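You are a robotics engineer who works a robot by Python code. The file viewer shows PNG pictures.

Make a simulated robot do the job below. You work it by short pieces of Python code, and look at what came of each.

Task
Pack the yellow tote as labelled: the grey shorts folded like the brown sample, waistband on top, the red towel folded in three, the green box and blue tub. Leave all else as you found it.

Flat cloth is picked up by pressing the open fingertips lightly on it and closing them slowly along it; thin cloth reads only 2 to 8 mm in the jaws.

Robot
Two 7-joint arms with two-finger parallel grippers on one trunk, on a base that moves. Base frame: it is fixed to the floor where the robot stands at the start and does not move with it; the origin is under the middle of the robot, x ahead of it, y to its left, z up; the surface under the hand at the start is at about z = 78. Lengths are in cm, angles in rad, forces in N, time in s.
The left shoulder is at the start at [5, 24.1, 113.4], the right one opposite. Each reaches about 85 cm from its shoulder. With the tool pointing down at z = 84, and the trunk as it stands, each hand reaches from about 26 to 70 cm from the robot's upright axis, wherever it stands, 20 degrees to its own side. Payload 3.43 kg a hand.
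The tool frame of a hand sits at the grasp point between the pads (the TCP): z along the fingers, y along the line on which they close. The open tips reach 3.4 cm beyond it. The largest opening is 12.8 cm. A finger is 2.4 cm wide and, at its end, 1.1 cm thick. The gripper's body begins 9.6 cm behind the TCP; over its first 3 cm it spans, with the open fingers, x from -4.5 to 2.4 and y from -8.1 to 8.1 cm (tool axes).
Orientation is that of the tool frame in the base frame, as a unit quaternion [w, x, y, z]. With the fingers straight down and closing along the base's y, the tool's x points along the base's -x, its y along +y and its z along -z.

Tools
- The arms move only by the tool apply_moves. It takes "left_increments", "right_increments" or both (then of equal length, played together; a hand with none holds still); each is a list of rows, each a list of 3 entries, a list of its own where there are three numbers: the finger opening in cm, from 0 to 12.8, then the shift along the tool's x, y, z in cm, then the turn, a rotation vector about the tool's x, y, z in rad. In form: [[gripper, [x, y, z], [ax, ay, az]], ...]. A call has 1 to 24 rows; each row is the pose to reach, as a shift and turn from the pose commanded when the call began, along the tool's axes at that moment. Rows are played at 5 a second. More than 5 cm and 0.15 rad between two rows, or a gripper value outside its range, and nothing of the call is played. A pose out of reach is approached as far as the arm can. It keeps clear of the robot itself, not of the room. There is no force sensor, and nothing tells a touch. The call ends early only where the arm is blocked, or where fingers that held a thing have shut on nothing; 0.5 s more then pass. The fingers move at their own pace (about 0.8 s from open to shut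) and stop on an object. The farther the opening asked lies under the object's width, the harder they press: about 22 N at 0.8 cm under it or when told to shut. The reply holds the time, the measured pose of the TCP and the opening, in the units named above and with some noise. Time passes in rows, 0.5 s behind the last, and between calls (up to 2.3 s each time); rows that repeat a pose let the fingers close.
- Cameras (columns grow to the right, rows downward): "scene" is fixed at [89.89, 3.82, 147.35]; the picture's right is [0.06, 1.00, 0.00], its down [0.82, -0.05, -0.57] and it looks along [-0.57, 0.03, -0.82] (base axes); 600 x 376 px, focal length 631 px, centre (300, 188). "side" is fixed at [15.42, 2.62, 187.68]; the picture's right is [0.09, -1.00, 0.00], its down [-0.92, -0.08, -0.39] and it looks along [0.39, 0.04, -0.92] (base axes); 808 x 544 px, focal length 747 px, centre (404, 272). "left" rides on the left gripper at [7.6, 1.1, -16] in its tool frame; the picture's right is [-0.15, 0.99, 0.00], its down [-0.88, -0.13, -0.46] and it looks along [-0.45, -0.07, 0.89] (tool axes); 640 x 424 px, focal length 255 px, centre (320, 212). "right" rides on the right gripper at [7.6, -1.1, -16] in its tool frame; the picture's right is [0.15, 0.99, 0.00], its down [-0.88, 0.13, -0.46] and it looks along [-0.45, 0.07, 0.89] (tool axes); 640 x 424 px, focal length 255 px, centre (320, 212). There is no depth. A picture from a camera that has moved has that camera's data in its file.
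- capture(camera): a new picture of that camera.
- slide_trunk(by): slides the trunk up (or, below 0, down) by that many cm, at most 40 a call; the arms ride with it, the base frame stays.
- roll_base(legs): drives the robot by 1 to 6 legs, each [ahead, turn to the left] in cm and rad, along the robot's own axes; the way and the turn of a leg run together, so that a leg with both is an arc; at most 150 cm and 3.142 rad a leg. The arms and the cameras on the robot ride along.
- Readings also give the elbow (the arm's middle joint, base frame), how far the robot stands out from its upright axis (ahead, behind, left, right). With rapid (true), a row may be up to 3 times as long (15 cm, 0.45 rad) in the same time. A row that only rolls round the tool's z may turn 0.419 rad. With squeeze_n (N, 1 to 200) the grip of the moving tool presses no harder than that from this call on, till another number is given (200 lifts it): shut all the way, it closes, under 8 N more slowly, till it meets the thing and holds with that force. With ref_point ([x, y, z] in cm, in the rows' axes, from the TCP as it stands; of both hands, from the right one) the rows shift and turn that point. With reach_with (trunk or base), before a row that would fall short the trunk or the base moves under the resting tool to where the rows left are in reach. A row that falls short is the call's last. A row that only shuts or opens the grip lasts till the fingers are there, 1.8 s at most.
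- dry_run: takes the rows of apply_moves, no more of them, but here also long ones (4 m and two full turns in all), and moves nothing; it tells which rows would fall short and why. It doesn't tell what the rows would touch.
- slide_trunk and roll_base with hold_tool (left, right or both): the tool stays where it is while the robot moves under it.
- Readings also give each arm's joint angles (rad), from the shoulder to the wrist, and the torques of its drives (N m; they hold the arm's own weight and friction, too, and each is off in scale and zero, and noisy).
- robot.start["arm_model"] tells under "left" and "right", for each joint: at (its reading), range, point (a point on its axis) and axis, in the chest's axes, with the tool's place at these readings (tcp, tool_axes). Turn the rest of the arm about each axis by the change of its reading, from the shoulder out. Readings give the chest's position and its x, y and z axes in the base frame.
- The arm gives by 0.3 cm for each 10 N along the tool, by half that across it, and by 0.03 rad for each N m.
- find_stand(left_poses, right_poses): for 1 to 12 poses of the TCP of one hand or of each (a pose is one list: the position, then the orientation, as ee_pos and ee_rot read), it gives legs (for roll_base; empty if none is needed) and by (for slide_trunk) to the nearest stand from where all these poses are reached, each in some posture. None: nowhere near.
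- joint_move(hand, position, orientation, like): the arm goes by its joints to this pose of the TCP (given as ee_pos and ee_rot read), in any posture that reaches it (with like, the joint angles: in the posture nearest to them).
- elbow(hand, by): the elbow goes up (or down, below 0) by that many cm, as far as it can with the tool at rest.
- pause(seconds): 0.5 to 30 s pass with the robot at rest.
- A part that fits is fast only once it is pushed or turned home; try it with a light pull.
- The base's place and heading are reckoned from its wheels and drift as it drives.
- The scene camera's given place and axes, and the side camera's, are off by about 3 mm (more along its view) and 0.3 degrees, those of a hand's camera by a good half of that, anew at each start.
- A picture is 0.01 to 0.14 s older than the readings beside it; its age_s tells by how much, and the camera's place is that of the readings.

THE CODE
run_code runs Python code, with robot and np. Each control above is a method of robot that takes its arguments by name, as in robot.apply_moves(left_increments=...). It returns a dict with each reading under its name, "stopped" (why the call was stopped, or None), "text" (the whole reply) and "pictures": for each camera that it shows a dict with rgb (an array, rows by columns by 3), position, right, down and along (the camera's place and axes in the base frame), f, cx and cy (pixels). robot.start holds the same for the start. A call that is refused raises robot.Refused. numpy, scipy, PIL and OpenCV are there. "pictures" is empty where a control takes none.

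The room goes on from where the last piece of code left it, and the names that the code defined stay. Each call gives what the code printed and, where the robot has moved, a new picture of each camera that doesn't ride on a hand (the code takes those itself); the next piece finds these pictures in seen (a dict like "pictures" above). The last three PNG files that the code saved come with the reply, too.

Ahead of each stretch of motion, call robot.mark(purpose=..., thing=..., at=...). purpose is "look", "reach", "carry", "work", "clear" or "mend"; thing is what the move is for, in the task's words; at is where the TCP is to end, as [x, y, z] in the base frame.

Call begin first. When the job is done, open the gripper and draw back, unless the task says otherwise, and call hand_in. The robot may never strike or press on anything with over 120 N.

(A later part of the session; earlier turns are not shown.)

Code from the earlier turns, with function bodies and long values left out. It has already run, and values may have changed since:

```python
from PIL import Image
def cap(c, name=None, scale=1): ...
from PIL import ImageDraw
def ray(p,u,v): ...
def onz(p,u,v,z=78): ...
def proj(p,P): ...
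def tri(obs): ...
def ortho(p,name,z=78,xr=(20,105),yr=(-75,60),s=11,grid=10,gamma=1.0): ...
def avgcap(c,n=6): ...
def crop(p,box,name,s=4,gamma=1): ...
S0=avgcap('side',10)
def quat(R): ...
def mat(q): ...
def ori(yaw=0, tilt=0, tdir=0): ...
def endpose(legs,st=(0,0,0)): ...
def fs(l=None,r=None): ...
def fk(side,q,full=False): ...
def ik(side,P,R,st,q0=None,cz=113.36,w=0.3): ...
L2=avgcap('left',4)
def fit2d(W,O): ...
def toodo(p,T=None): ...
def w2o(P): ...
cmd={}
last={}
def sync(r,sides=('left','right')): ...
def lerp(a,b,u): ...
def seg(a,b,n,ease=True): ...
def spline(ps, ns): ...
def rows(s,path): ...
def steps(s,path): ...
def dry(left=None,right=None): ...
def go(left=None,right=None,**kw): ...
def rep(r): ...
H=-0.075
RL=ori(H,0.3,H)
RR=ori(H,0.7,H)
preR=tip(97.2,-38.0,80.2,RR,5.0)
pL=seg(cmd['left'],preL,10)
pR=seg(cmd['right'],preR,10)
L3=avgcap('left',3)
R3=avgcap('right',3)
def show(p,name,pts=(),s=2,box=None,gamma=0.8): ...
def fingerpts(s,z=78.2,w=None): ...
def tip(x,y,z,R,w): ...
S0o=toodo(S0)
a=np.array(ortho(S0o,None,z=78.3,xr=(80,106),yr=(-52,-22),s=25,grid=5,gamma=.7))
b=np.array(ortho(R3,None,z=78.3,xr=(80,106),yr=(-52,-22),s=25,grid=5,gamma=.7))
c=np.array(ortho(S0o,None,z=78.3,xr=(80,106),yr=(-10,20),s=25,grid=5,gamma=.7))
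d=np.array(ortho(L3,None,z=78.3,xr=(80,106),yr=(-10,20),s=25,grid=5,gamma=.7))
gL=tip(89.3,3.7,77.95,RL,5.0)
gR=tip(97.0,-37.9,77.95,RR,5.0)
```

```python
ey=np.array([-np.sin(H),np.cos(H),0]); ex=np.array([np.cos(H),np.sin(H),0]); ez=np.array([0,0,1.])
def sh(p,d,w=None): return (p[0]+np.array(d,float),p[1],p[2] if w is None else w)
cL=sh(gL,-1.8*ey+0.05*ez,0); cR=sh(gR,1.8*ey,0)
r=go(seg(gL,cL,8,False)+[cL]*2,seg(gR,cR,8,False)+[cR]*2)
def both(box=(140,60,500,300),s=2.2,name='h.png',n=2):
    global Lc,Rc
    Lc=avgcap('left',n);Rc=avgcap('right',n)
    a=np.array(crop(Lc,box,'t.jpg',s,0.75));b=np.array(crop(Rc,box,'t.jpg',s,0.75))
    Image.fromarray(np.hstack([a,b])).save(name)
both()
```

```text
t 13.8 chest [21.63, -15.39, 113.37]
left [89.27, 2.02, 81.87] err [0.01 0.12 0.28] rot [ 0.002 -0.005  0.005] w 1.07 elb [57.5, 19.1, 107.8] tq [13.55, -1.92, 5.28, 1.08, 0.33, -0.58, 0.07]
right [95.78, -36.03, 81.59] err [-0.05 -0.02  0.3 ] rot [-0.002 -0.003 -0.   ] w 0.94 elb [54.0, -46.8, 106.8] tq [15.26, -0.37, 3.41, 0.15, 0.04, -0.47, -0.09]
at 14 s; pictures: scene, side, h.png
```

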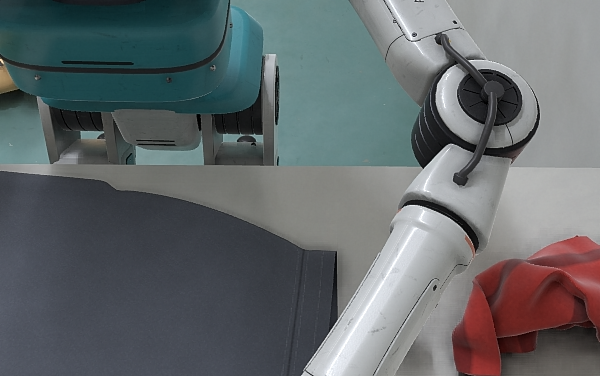

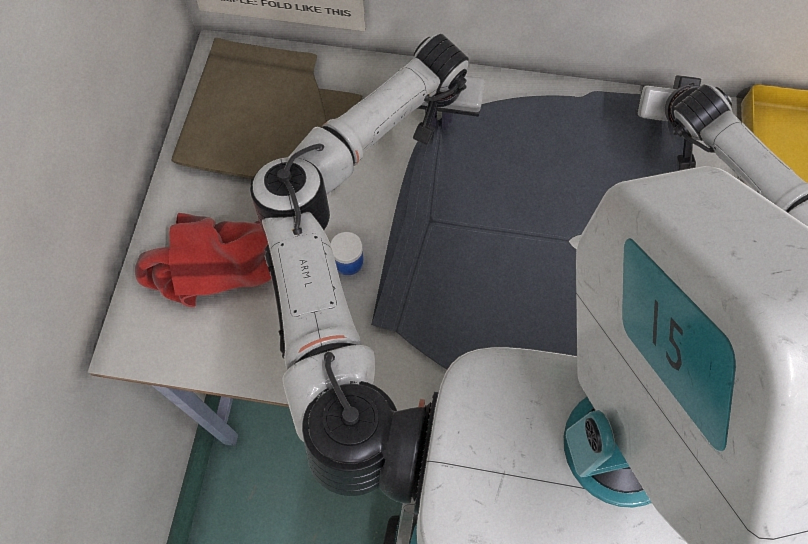

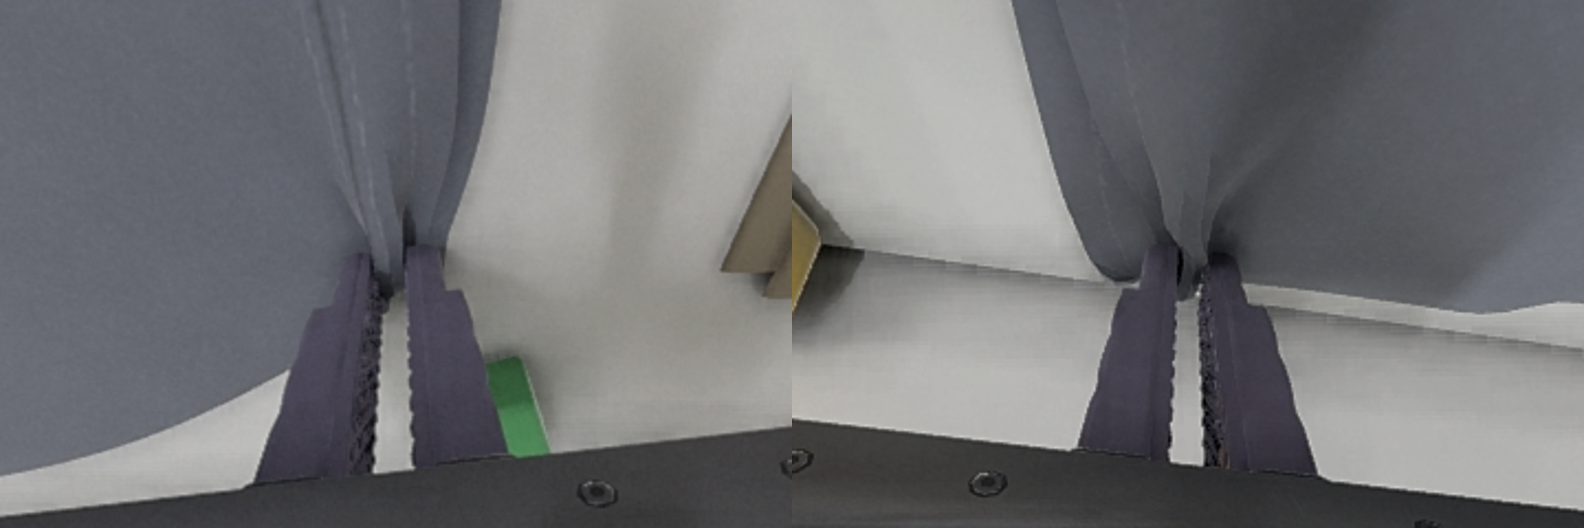

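```python
C=np.array([71.25,2.2,78.25])
def cl(s,t,h,tilt,w=0,yaw=0): 
    P=C+s*ex+t*ey+h*ez; return tip(*P,ori(H+yaw,tilt,H+yaw),w)
tL=(np.array([89.17,1.9,78.25])-C); tR=(np.array([97.13,-36.1,78.25])-C); print(tL@ex,tL@ey,tR@ex,tR@ey)
tl=tL@ey; tr=tR@ey
pL=spline([cmd['left'],cl(16.3,tl,4.5,0.38),cl(12,tl,10.8,0.6)],[4,6]); pR=spline([cmd['right'],cl(25.5,tr,8,0.72),cl(15.5,tr,21,0.8)],[4,6])
dry(pL,pR)
robot.mark(purpose="work",thing="grey shorts",at=np.round(pR[-1][0],1).tolist())
r=go(pL,pR); both((0,0,640,424),1.25)
```

```text
17.89210253275258 1.0435837088938804 28.677054401289958 -36.25315090947898
left steps (np.float64(1.41), 0.037) 10
right steps (np.float64(3.08), 0.013) 10
every row is in reach
t 16.4 chest [21.76, -15.4, 113.36]
left [82.29, 2.37, 92.58] err [-0.04 -0.04  0.07] rot [ 0.001  0.001 -0.002] w 1.04 elb [52.4, 28.4, 111.2] tq [12.72, 0.52, 7.47, -0.02, -0.72, -0.49, 0.11]
right [82.35, -35.07, 102.45] err [-0.01 -0.08  0.01] rot [0.003 0.002 0.   ] w 0.78 elb [48.8, -58.8, 117.3] tq [14.17, -0.94, 6.84, -1.76, -0.96, -0.38, -0.11]
at 16 s; pictures: scene, side, h.png
```

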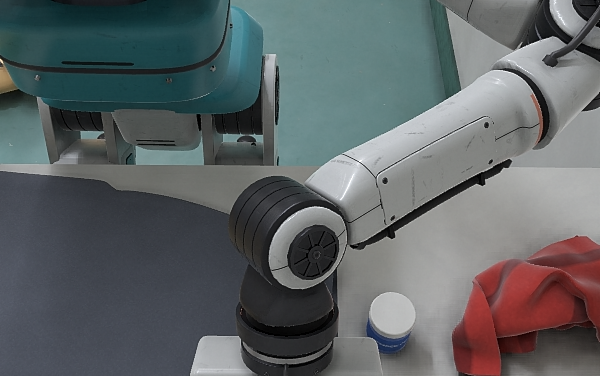

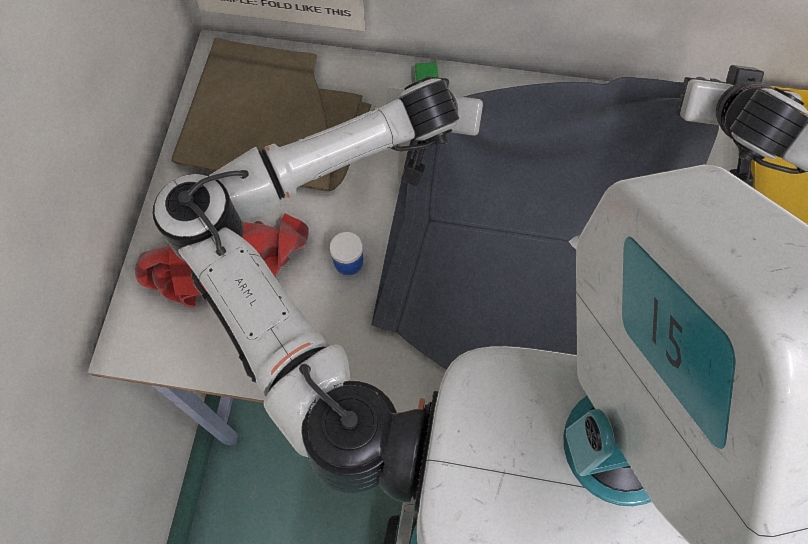

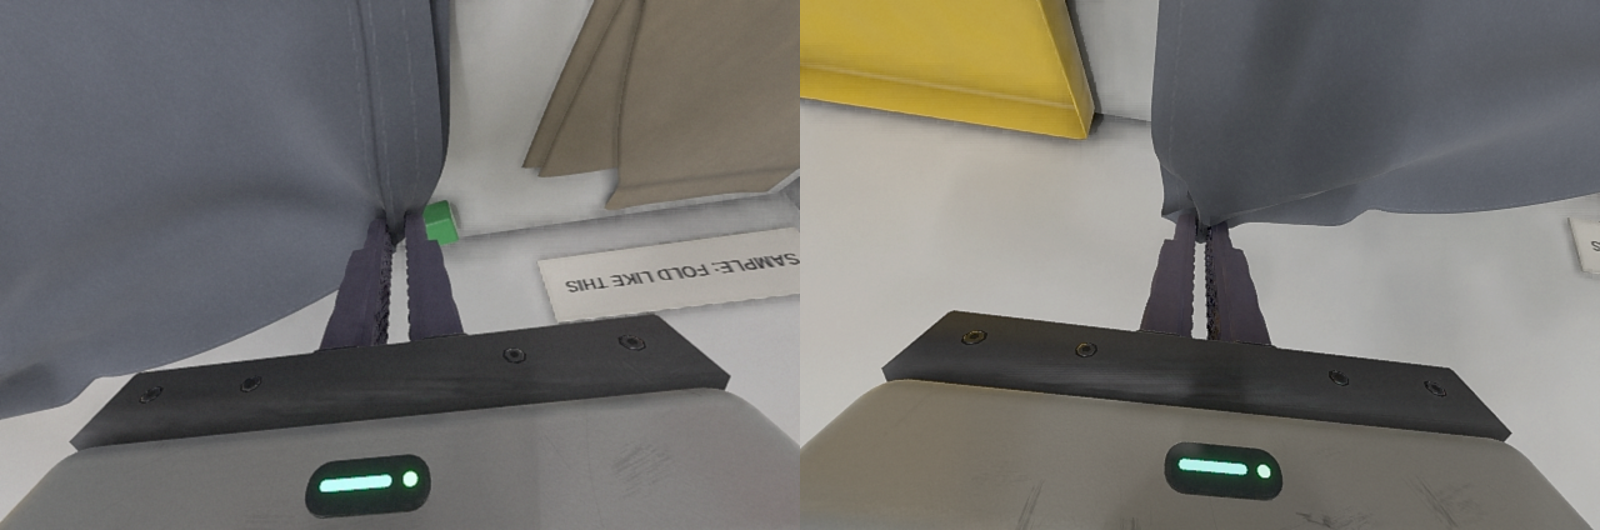

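```python
robot.mark(purpose="work",thing="grey shorts",at=[58.5,-33,102.4])
r=robot.roll_base(legs=[[-24,0]]); print(r['text']); sync(r); both((0,0,640,424),1.25)
```

```text
t: 18.5
left_ee_pos: [58.26, 4.44, 92.55]
left_ee_rot: [0.295, 0.039, 0.955, -0.011]
left_width: 1.04
left_joint angles: [1.461, 0.866, -1.473, 1.827, -2.143, 1.278, -2.101]
left_joint torques: [13.77, 0.11, 7.33, 0.5, -0.68, -0.24, 0.05]
left_elbow: [28.4, 30.5, 111.2]
right_ee_pos: [58.18, -33.01, 102.47]
right_ee_rot: [0.388, 0.035, 0.921, -0.014]
right_width: 0.78
right_joint angles: [1.723, 0.63, -1.59, 1.768, -2.171, 1.286, -1.925]
right_joint torques: [14.74, -0.69, 6.72, -0.83, -0.99, -0.28, -0.02]
right_elbow: [24.6, -56.7, 117.3]
trunk travel left (down, up): [-30.5, 9.6]
robot x, y, heading: [-2.63, -12.88, -0.09]
stands out: [65.0, 28.0, 53.0, 47.0]
chest position: [-2.37, -13.16, 113.36]
chest axes: [[0.9955, -0.0949, 0.0002], [0.0949, 0.9955, 0.0], [-0.0002, 0.0, 1.0]]
at 19 s; pictures: scene, side, h.png
```

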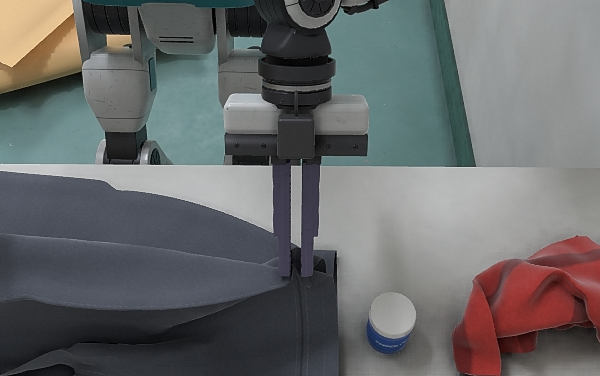

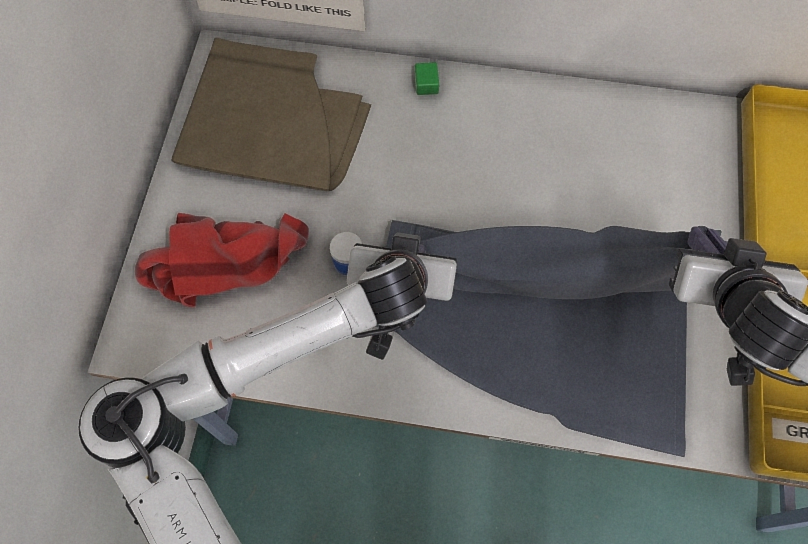

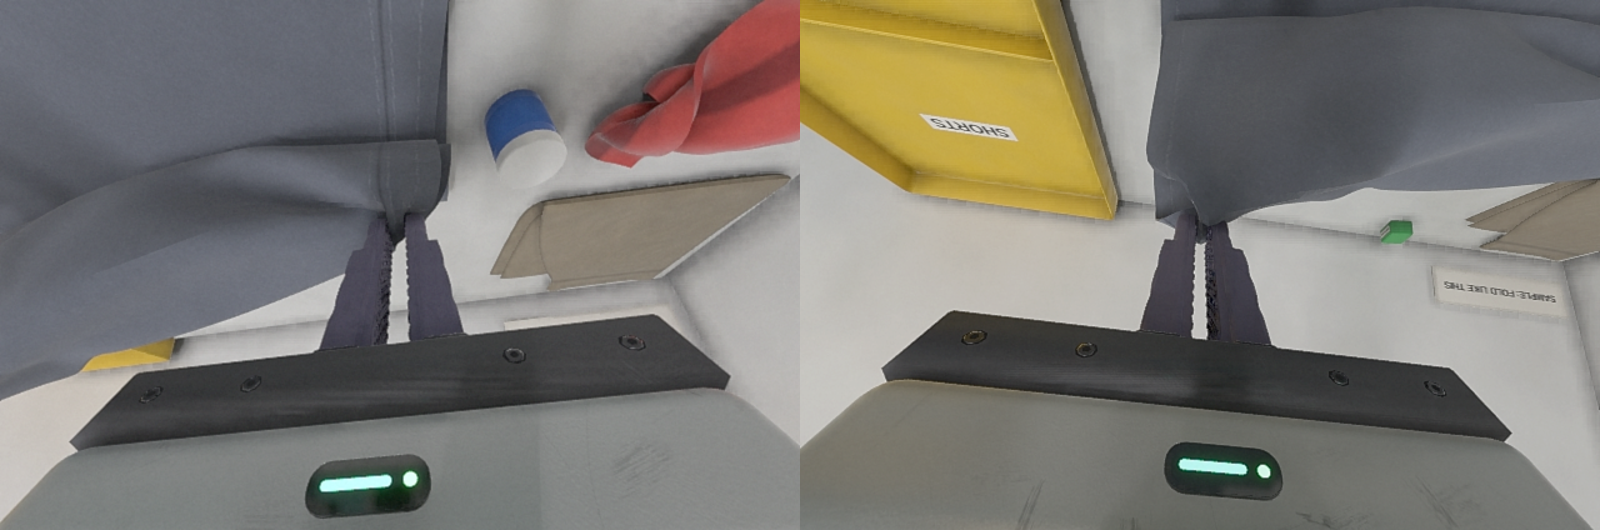

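```python
def st(s):
    P,R,_=cmd[s]; Q=P+3.4*R[:,2]+1.15*R[:,0]-C; return np.round([Q@ex,Q@ey,Q[2]],2)
print(st('left'),st('right'))
pL=spline([cmd['left'],cl(-14.5,tl+0.3,8.5,1.4)],[10]); pR=spline([cmd['right'],cl(-21,tr-0.3,15,1.5)],[10])
pL2=spline([pL[-1],cl(-17,tl,1.5,1.05)],[8]); pR2=spline([pR[-1],cl(-27.8,tr,1.5,1.1)],[8])
dry(pL+pL2,pR+pR2)
def base(): 
    c=last['chest position']; a=np.array(last['chest axes']); return (c[0],c[1],np.arctan2(a[0][1],a[0][0]))
for s,p in(('left',pL+pL2),('right',pR+pR2)):
    q=last[s+'_joint angles']
    for i,k in enumerate(p):
        q,e,el=ik(s,k[0],k[1],base(),q)
        if i in(9,17): print(s,np.round(q,2),e,el)
```

```text
[-12.15   1.26  10.84] [ -8.77 -36.09  21.02]
left steps (np.float64(0.78), 0.08) 18
right steps (np.float64(1.71), 0.07) 18
left hand would fall short: row 6, 7, 8, 9, 10, 11, 12, 13, 14, 15, 16, 17, 18 (row 6: joint 5 at its end (1 is at the shoulder); short by 0.6 cm and 0.07 rad; another posture of the arm reaches the last pose; with reach_with the robot looks for a place from which the rows are in reach)
right hand would fall short: row 7, 8, 9, 10, 11, 12, 13, 14, 15, 16, 17, 18 (row 7: joint 3, 5 at its end (1 is at the shoulder); short by 0.9 cm and 0.035 rad; another posture of the arm reaches the last pose; with reach_with the robot looks for a place from which the rows are in reach)
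left [ 1.9   0.31 -2.54  2.13 -2.83  1.58 -0.67] 8.82 [ 34.4  16.1 121.4]
left [ 1.87  0.53 -2.54  2.11 -2.83  1.19 -0.88] 4.8 [ 32.8  22.5 119.9]
right [ 1.95  0.07 -2.54  2.34 -2.83  1.91 -0.48] 4.27 [ 29.5 -41.3 123.3]
right [ 1.72  0.14 -2.54  2.33 -2.83  1.73 -0.54] 3.2 [ 30.6 -43.8 116.2]
at 20 s; pictures: scene, side
```

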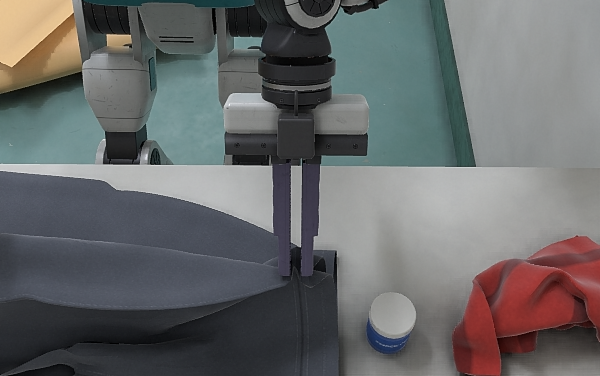

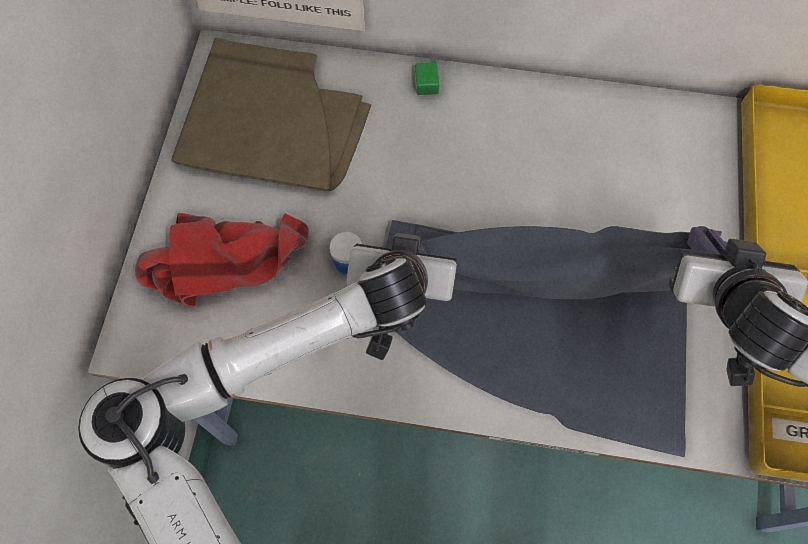

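```python
def dq(left=None,right=None):
    k={}
    for s,p in(('left',left),('right',right)):
        if p:
            if len(p)>24: p=[p[i] for i in np.linspace(0,len(p)-1,24).round().astype(int)]
            k[s+'_increments']=rows(s,p)
    return robot.dry_run(**k)['text']
for yw in (0,0.25,0.5):
  for t in (0.9,1.05,1.2,1.4):
    pL=spline([cmd['left'],cl(-15,tl+0.3,7.5,t,0,-yw),cl(-17,tl,1.5,min(t,1.05),0,-yw)],[6,5]); pR=spline([cmd['right'],cl(-22,tr-0.3,13,t,0,yw),cl(-27.8,tr,1.5,min(t,1.1),0,yw)],[6,5])
    print(yw,t,[l[:130] for l in dq(pL,pR).split('\n')])
```

```text
0 0.9 ['left hand would fall short: row 10, 11 (row 10: joint 5 at its end (1 is at the shoulder); short by 0.4 cm and 0.0 rad; another po']
0 1.05 ['left hand would fall short: row 6, 7, 8, 9, 10, 11 (row 6: joint 5 at its end (1 is at the shoulder); short by 1.0 cm and 0.07 rad', 'right hand would fall short: row 9, 10, 11 (row 9: joint 3, 5 at its end (1 is at the shoulder); short by 1.0 cm and 0.017 rad; an']
0 1.2 ['left hand would fall short: row 5, 6, 7, 8, 9, 10, 11 (row 5: joint 5 at its end (1 is at the shoulder); short by 1.2 cm and 0.105', 'right hand would fall short: row 6, 7, 8, 9, 10, 11 (row 6: joint 3, 5 at its end (1 is at the shoulder); short by 1.0 cm and 0.03']
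0 1.4 ['left hand would fall short: row 4, 5, 6, 7, 8, 9, 10, 11 (row 4: joint 5 at its end (1 is at the shoulder); short by 1.2 cm and 0.', 'right hand would fall short: row 5, 6, 7, 8, 9, 10, 11 (row 5: joint 3, 5 at its end (1 is at the shoulder); short by 2.2 cm and 0']
0.25 0.9 ['right hand would fall short: row 9, 10, 11 (row 9: joint 5 at its end (1 is at the shoulder); short by 0.6 cm and 0.0 rad; another']
0.25 1.05 ['right hand would fall short: row 6, 7, 8, 9, 10, 11 (row 6: joint 5 at its end (1 is at the shoulder); short by 0.8 cm and 0.017 r']
0.25 1.2 ['right hand would fall short: row 5, 6, 7, 8, 9, 10, 11 (row 5: joint 5 at its end (1 is at the shoulder); short by 1.7 cm and 0.05']
0.25 1.4 ['left hand would fall short: row 4, 5, 6, 7, 8 (row 4: joint 5 at its end (1 is at the shoulder); short by 1.0 cm and 0.122 rad; an', 'right hand would fall short: row 4, 5, 6, 7, 8, 9, 10, 11 (row 4: joint 5 at its end (1 is at the shoulder); short by 2.3 cm and 0']
0.5 0.9 ['every row is in reach']
0.5 1.05 ['every row is in reach']
0.5 1.2 ['every row is in reach']
0.5 1.4 ['every row is in reach']
at 20 s; pictures: scene, side
```

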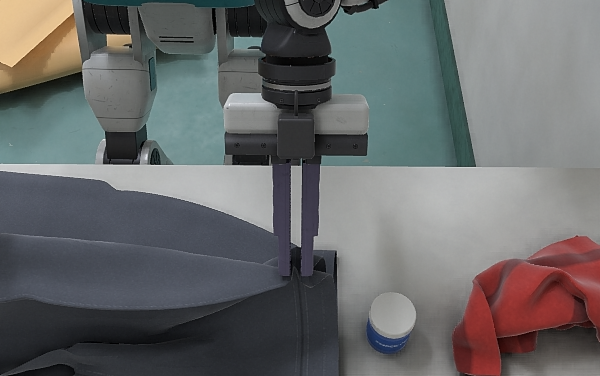

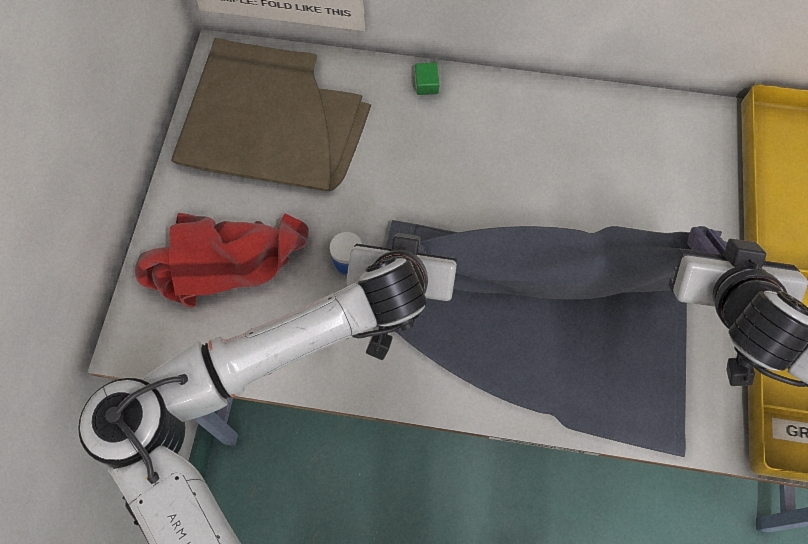

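```python
pL=spline([cmd['left'],cl(-15.3,tl+0.5,7.5,1.4,0,-0.5)],[10]); pR=spline([cmd['right'],cl(-23,tr-0.5,13,1.45,0,0.5)],[10])
print(dq(pL,pR),steps('left',pL),steps('right',pR))
robot.mark(purpose="work",thing="grey shorts",at=np.round(pR[-1][0],1).tolist())
r=go(pL,pR); both((0,0,640,424),1.25)
```

```text
every row is in reach (np.float64(0.73), 0.093) (np.float64(1.84), 0.082)
t 23.8 chest [-2.4, -13.16, 113.38]
left [53.4, 6.6, 87.47] err [-0.06 -0.    0.01] rot [ 0.003 -0.003  0.001] w 1.04 elb [8.9, 35.5, 95.5] tq [7.18, 6.52, 5.69, 3.82, -0.05, -0.78, 0.07]
right [42.55, -34.02, 92.75] err [-0.06  0.04 -0.05] rot [-0.002  0.003 -0.004] w 0.29 elb [-4.6, -58.3, 90.7] tq [5.05, 6.2, 3.67, 6.05, -0.22, -1.21, 0.05]
at 24 s; pictures: scene, side, h.png
```

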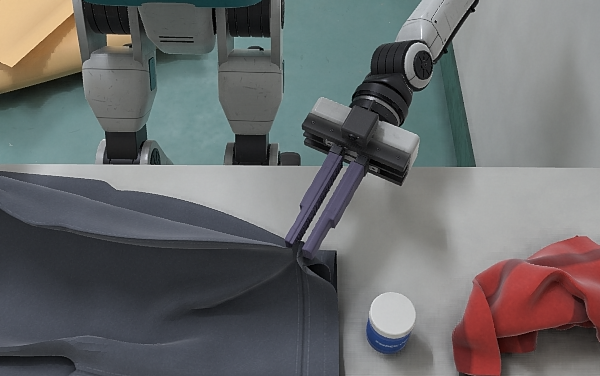

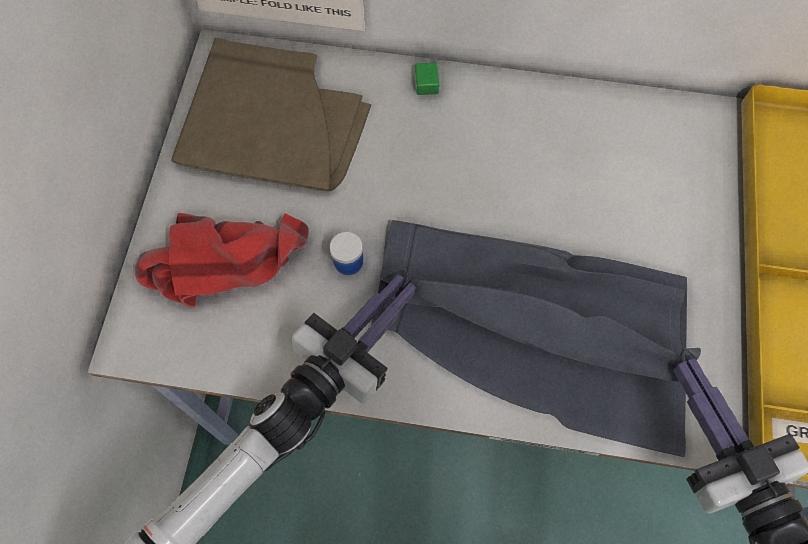

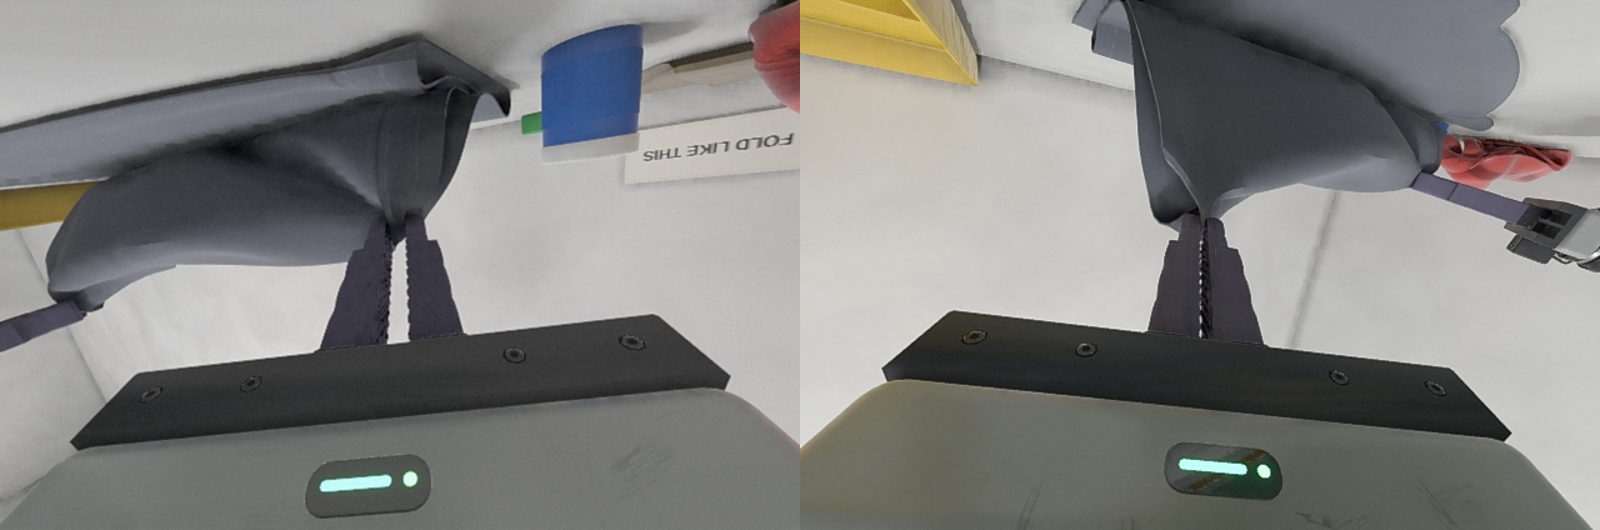

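```python
Sx=avgcap('side',6);Cx=avgcap('scene',4)
crop(Sx,(350,190,750,470),'a.png',3.6,0.6); crop(Cx,(0,130,400,376),'b.png',3.6,0.6)
print(Lc['position'],Rc['position'])
both((0,0,640,260),1.25); crop(Lc,(0,0,480,300),'c.png',3,0.6)
```

```text
[39.77 16.77 82.67] [ 27.65 -41.88  87.16]
at 25 s; pictures: b.png, h.png, c.png
```

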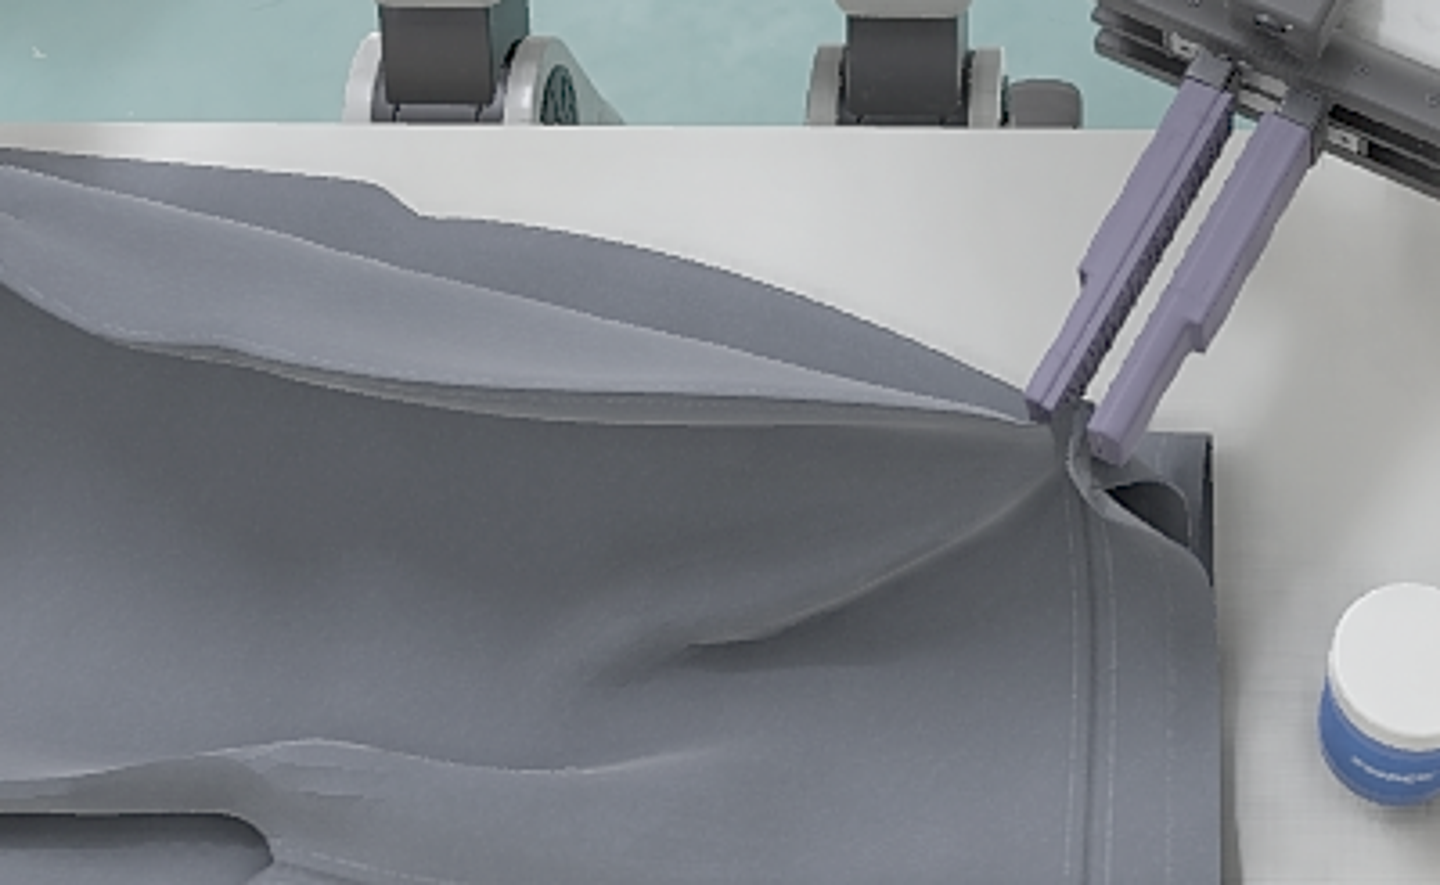

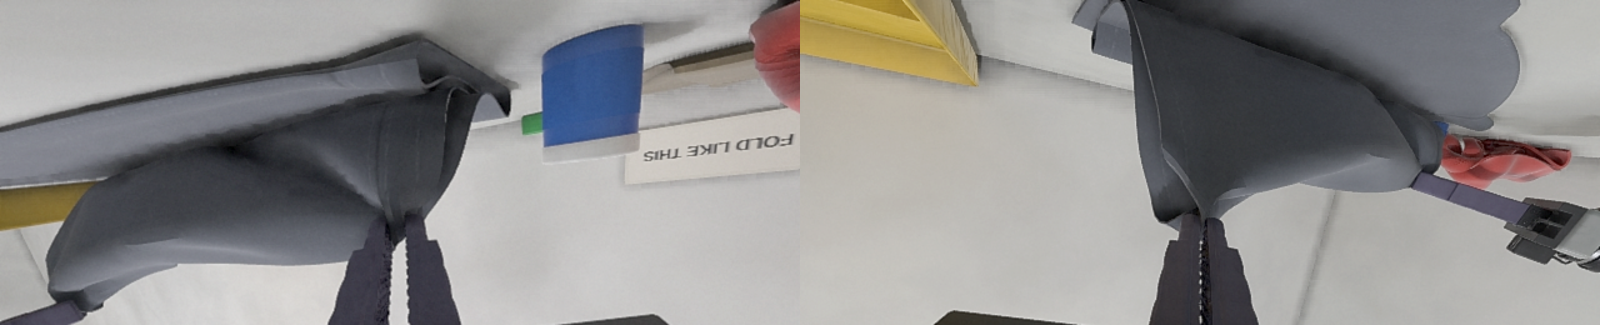

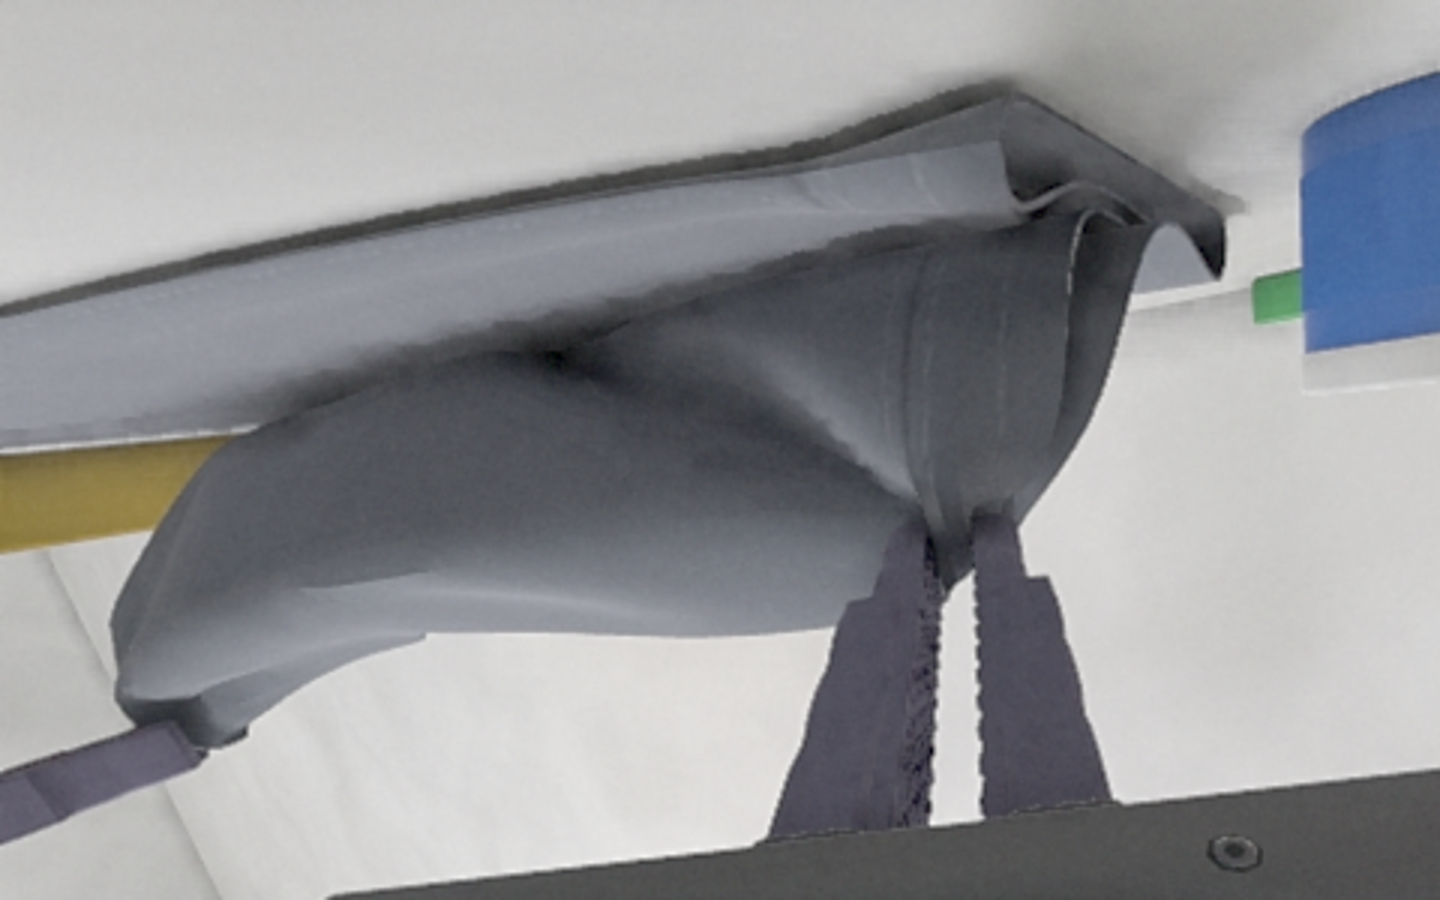

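```python
pL=spline([cmd['left'],cl(-17.8,tl+0.2,3.2,1.15,0,-0.45)],[8]); pR=spline([cmd['right'],cl(-28.6,tr+0.6,3.0,1.15,0,0.5)],[8])
print(dq(pL,pR),steps('left',pL),steps('right',pR))
robot.mark(purpose="work",thing="grey shorts",at=np.round(pR[-1][0],1).tolist())
r=go(pL,pR); both((0,0,640,424),1.25)
Sx=avgcap('side',4);crop(Sx,(350,190,750,470),'a.png',3.6,0.6)
```

```text
every row is in reach (np.float64(0.52), 0.032) (np.float64(1.32), 0.038)
t 27.0 chest [-2.41, -13.16, 113.42]
left [51.21, 6.12, 83.87] err [-0.1   0.03 -0.02] rot [-0.     0.003 -0.001] w 1.04 elb [9.6, 36.1, 96.6] tq [6.09, 6.04, 6.06, 3.35, -0.26, -1.01, -0.02]
right [37.59, -32.26, 83.66] err [-0.07  0.04 -0.03] rot [-0.004 -0.002 -0.   ] w 0.29 elb [-7.8, -56.3, 90.0] tq [2.75, 5.24, 3.09, 6.45, -0.12, -1.07, -0.02]
at 27 s; pictures: scene, side, h.png, a.png
```

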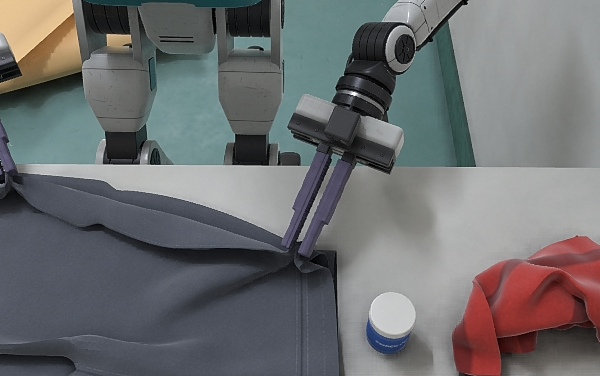

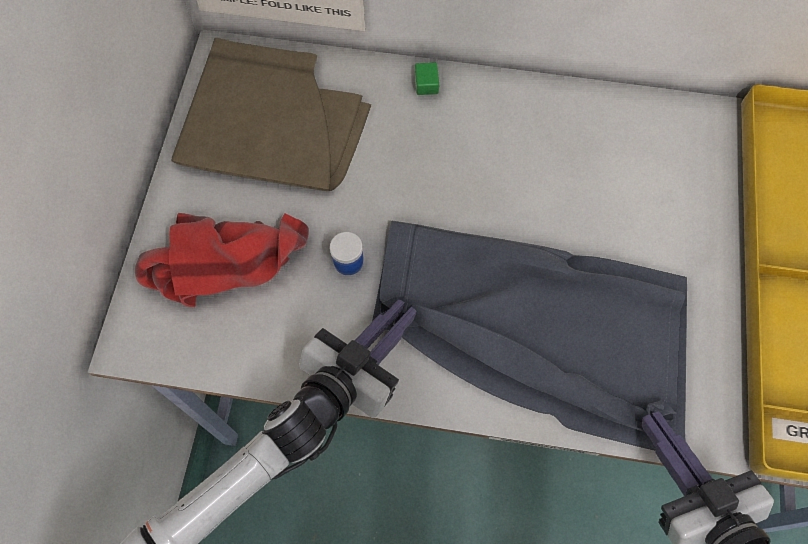

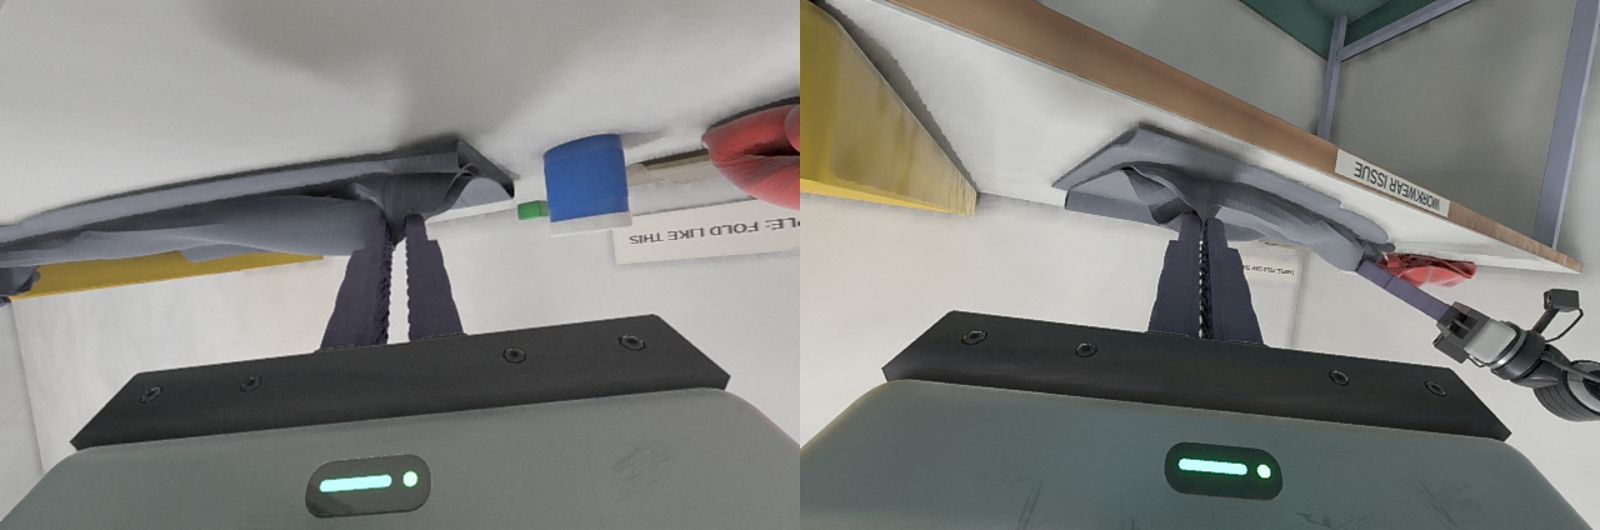

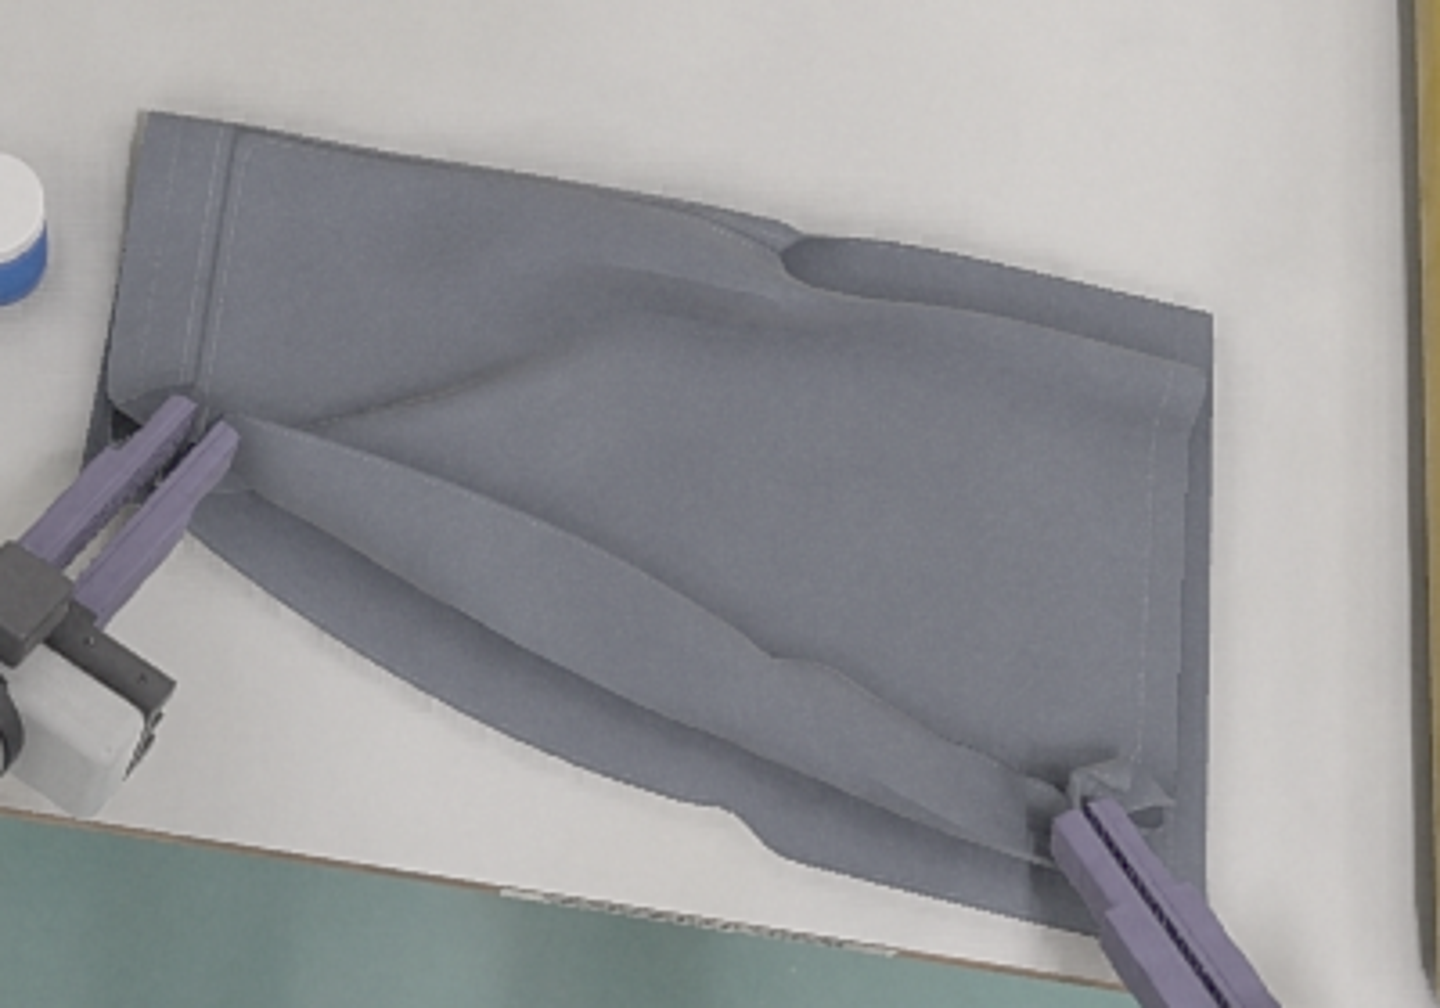

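```python
aL=sh(cmd['left'],0.8*ey-0.3*ez,4.5); aR=sh(cmd['right'],-0.8*ey-0.3*ez,4.5)
pL=seg(cmd['left'],aL,3,False)+[aL]+spline([aL,cl(-22,tl+3,5,1.0,5,-0.45),cl(-23,tl+4,9,0.7,6,-0.4)],[3,4])
pR=seg(cmd['right'],aR,3,False)+[aR]+spline([aR,cl(-32,tr-1.5,5.5,1.05,5,0.5),cl(-32,tr-2,10,0.75,6,0.5)],[3,4])
print(dq(pL,pR),steps('left',pL),steps('right',pR))
robot.mark(purpose="clear",thing="grey shorts",at=np.round(pR[-1][0],1).tolist())
r=go(pL,pR); both((0,0,640,424),1.25)
Sx=avgcap('side',4);crop(Sx,(350,190,750,470),'a.png',3.6,0.6)
```

```text
right hand would fall short: row 7, 8, 9, 10, 11 (row 7: joint 4 at its end (1 is at the shoulder); short by 0.5 cm and 0.017 rad; the last pose is in reach with the trunk moved by -15.0 cm; with reach_with the robot looks for a place from which the rows are in reach) (np.float64(2.08), 0.076) (np.float64(1.88), 0.075)
!! t: 29.2
left_ee_pos: [47.61, 9.01, 86.06]
left_ee_rot: [0.463, 0.228, 0.847, -0.123]
left_width: 5.02
left_joint angles: [-0.037, 1.283, -0.38, 2.224, -2.599, 0.518, -2.489]
left_joint torques: [5.71, 6.6, 6.04, 2.74, -0.36, -0.89, 0.01]
left_elbow: [9.2, 39.6, 103.9]
right_ee_pos: [34.55, -33.89, 85.95]
right_ee_rot: [0.494, -0.183, 0.843, 0.108]
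right_width: 5.1
right_joint angles: [-0.415, 0.82, -0.176, 2.51, -2.782, 0.742, -2.82]
right_joint torques: [2.88, 5.42, 3.37, 5.77, -0.34, -1.29, -0.03]
right_elbow: [-8.7, -59.3, 93.0]
right hand out of reach, approached as far as the arm can: row 7 (row 7: joint 4 at its end (1 is at the shoulder); short by 0.5 cm and 0.017 rad)
left joints allow a turn about the tool's z of: [0.873, -4.189]
right joints allow a turn about the tool's z of: [2.269, -0.349]
trunk travel left (down, up): [-30.5, 9.6]
robot x, y, heading: [-2.53, -12.67, -0.09]
stands out: [52.0, 28.0, 61.0, 54.0]
chest position: [-2.41, -13.16, 113.42]
chest axes: [[0.9955, -0.0949, 0.0], [0.0949, 0.9955, 0.0], [0.0, 0.0, 1.0]]
at 29 s; pictures: scene, side, h.png, a.png
```

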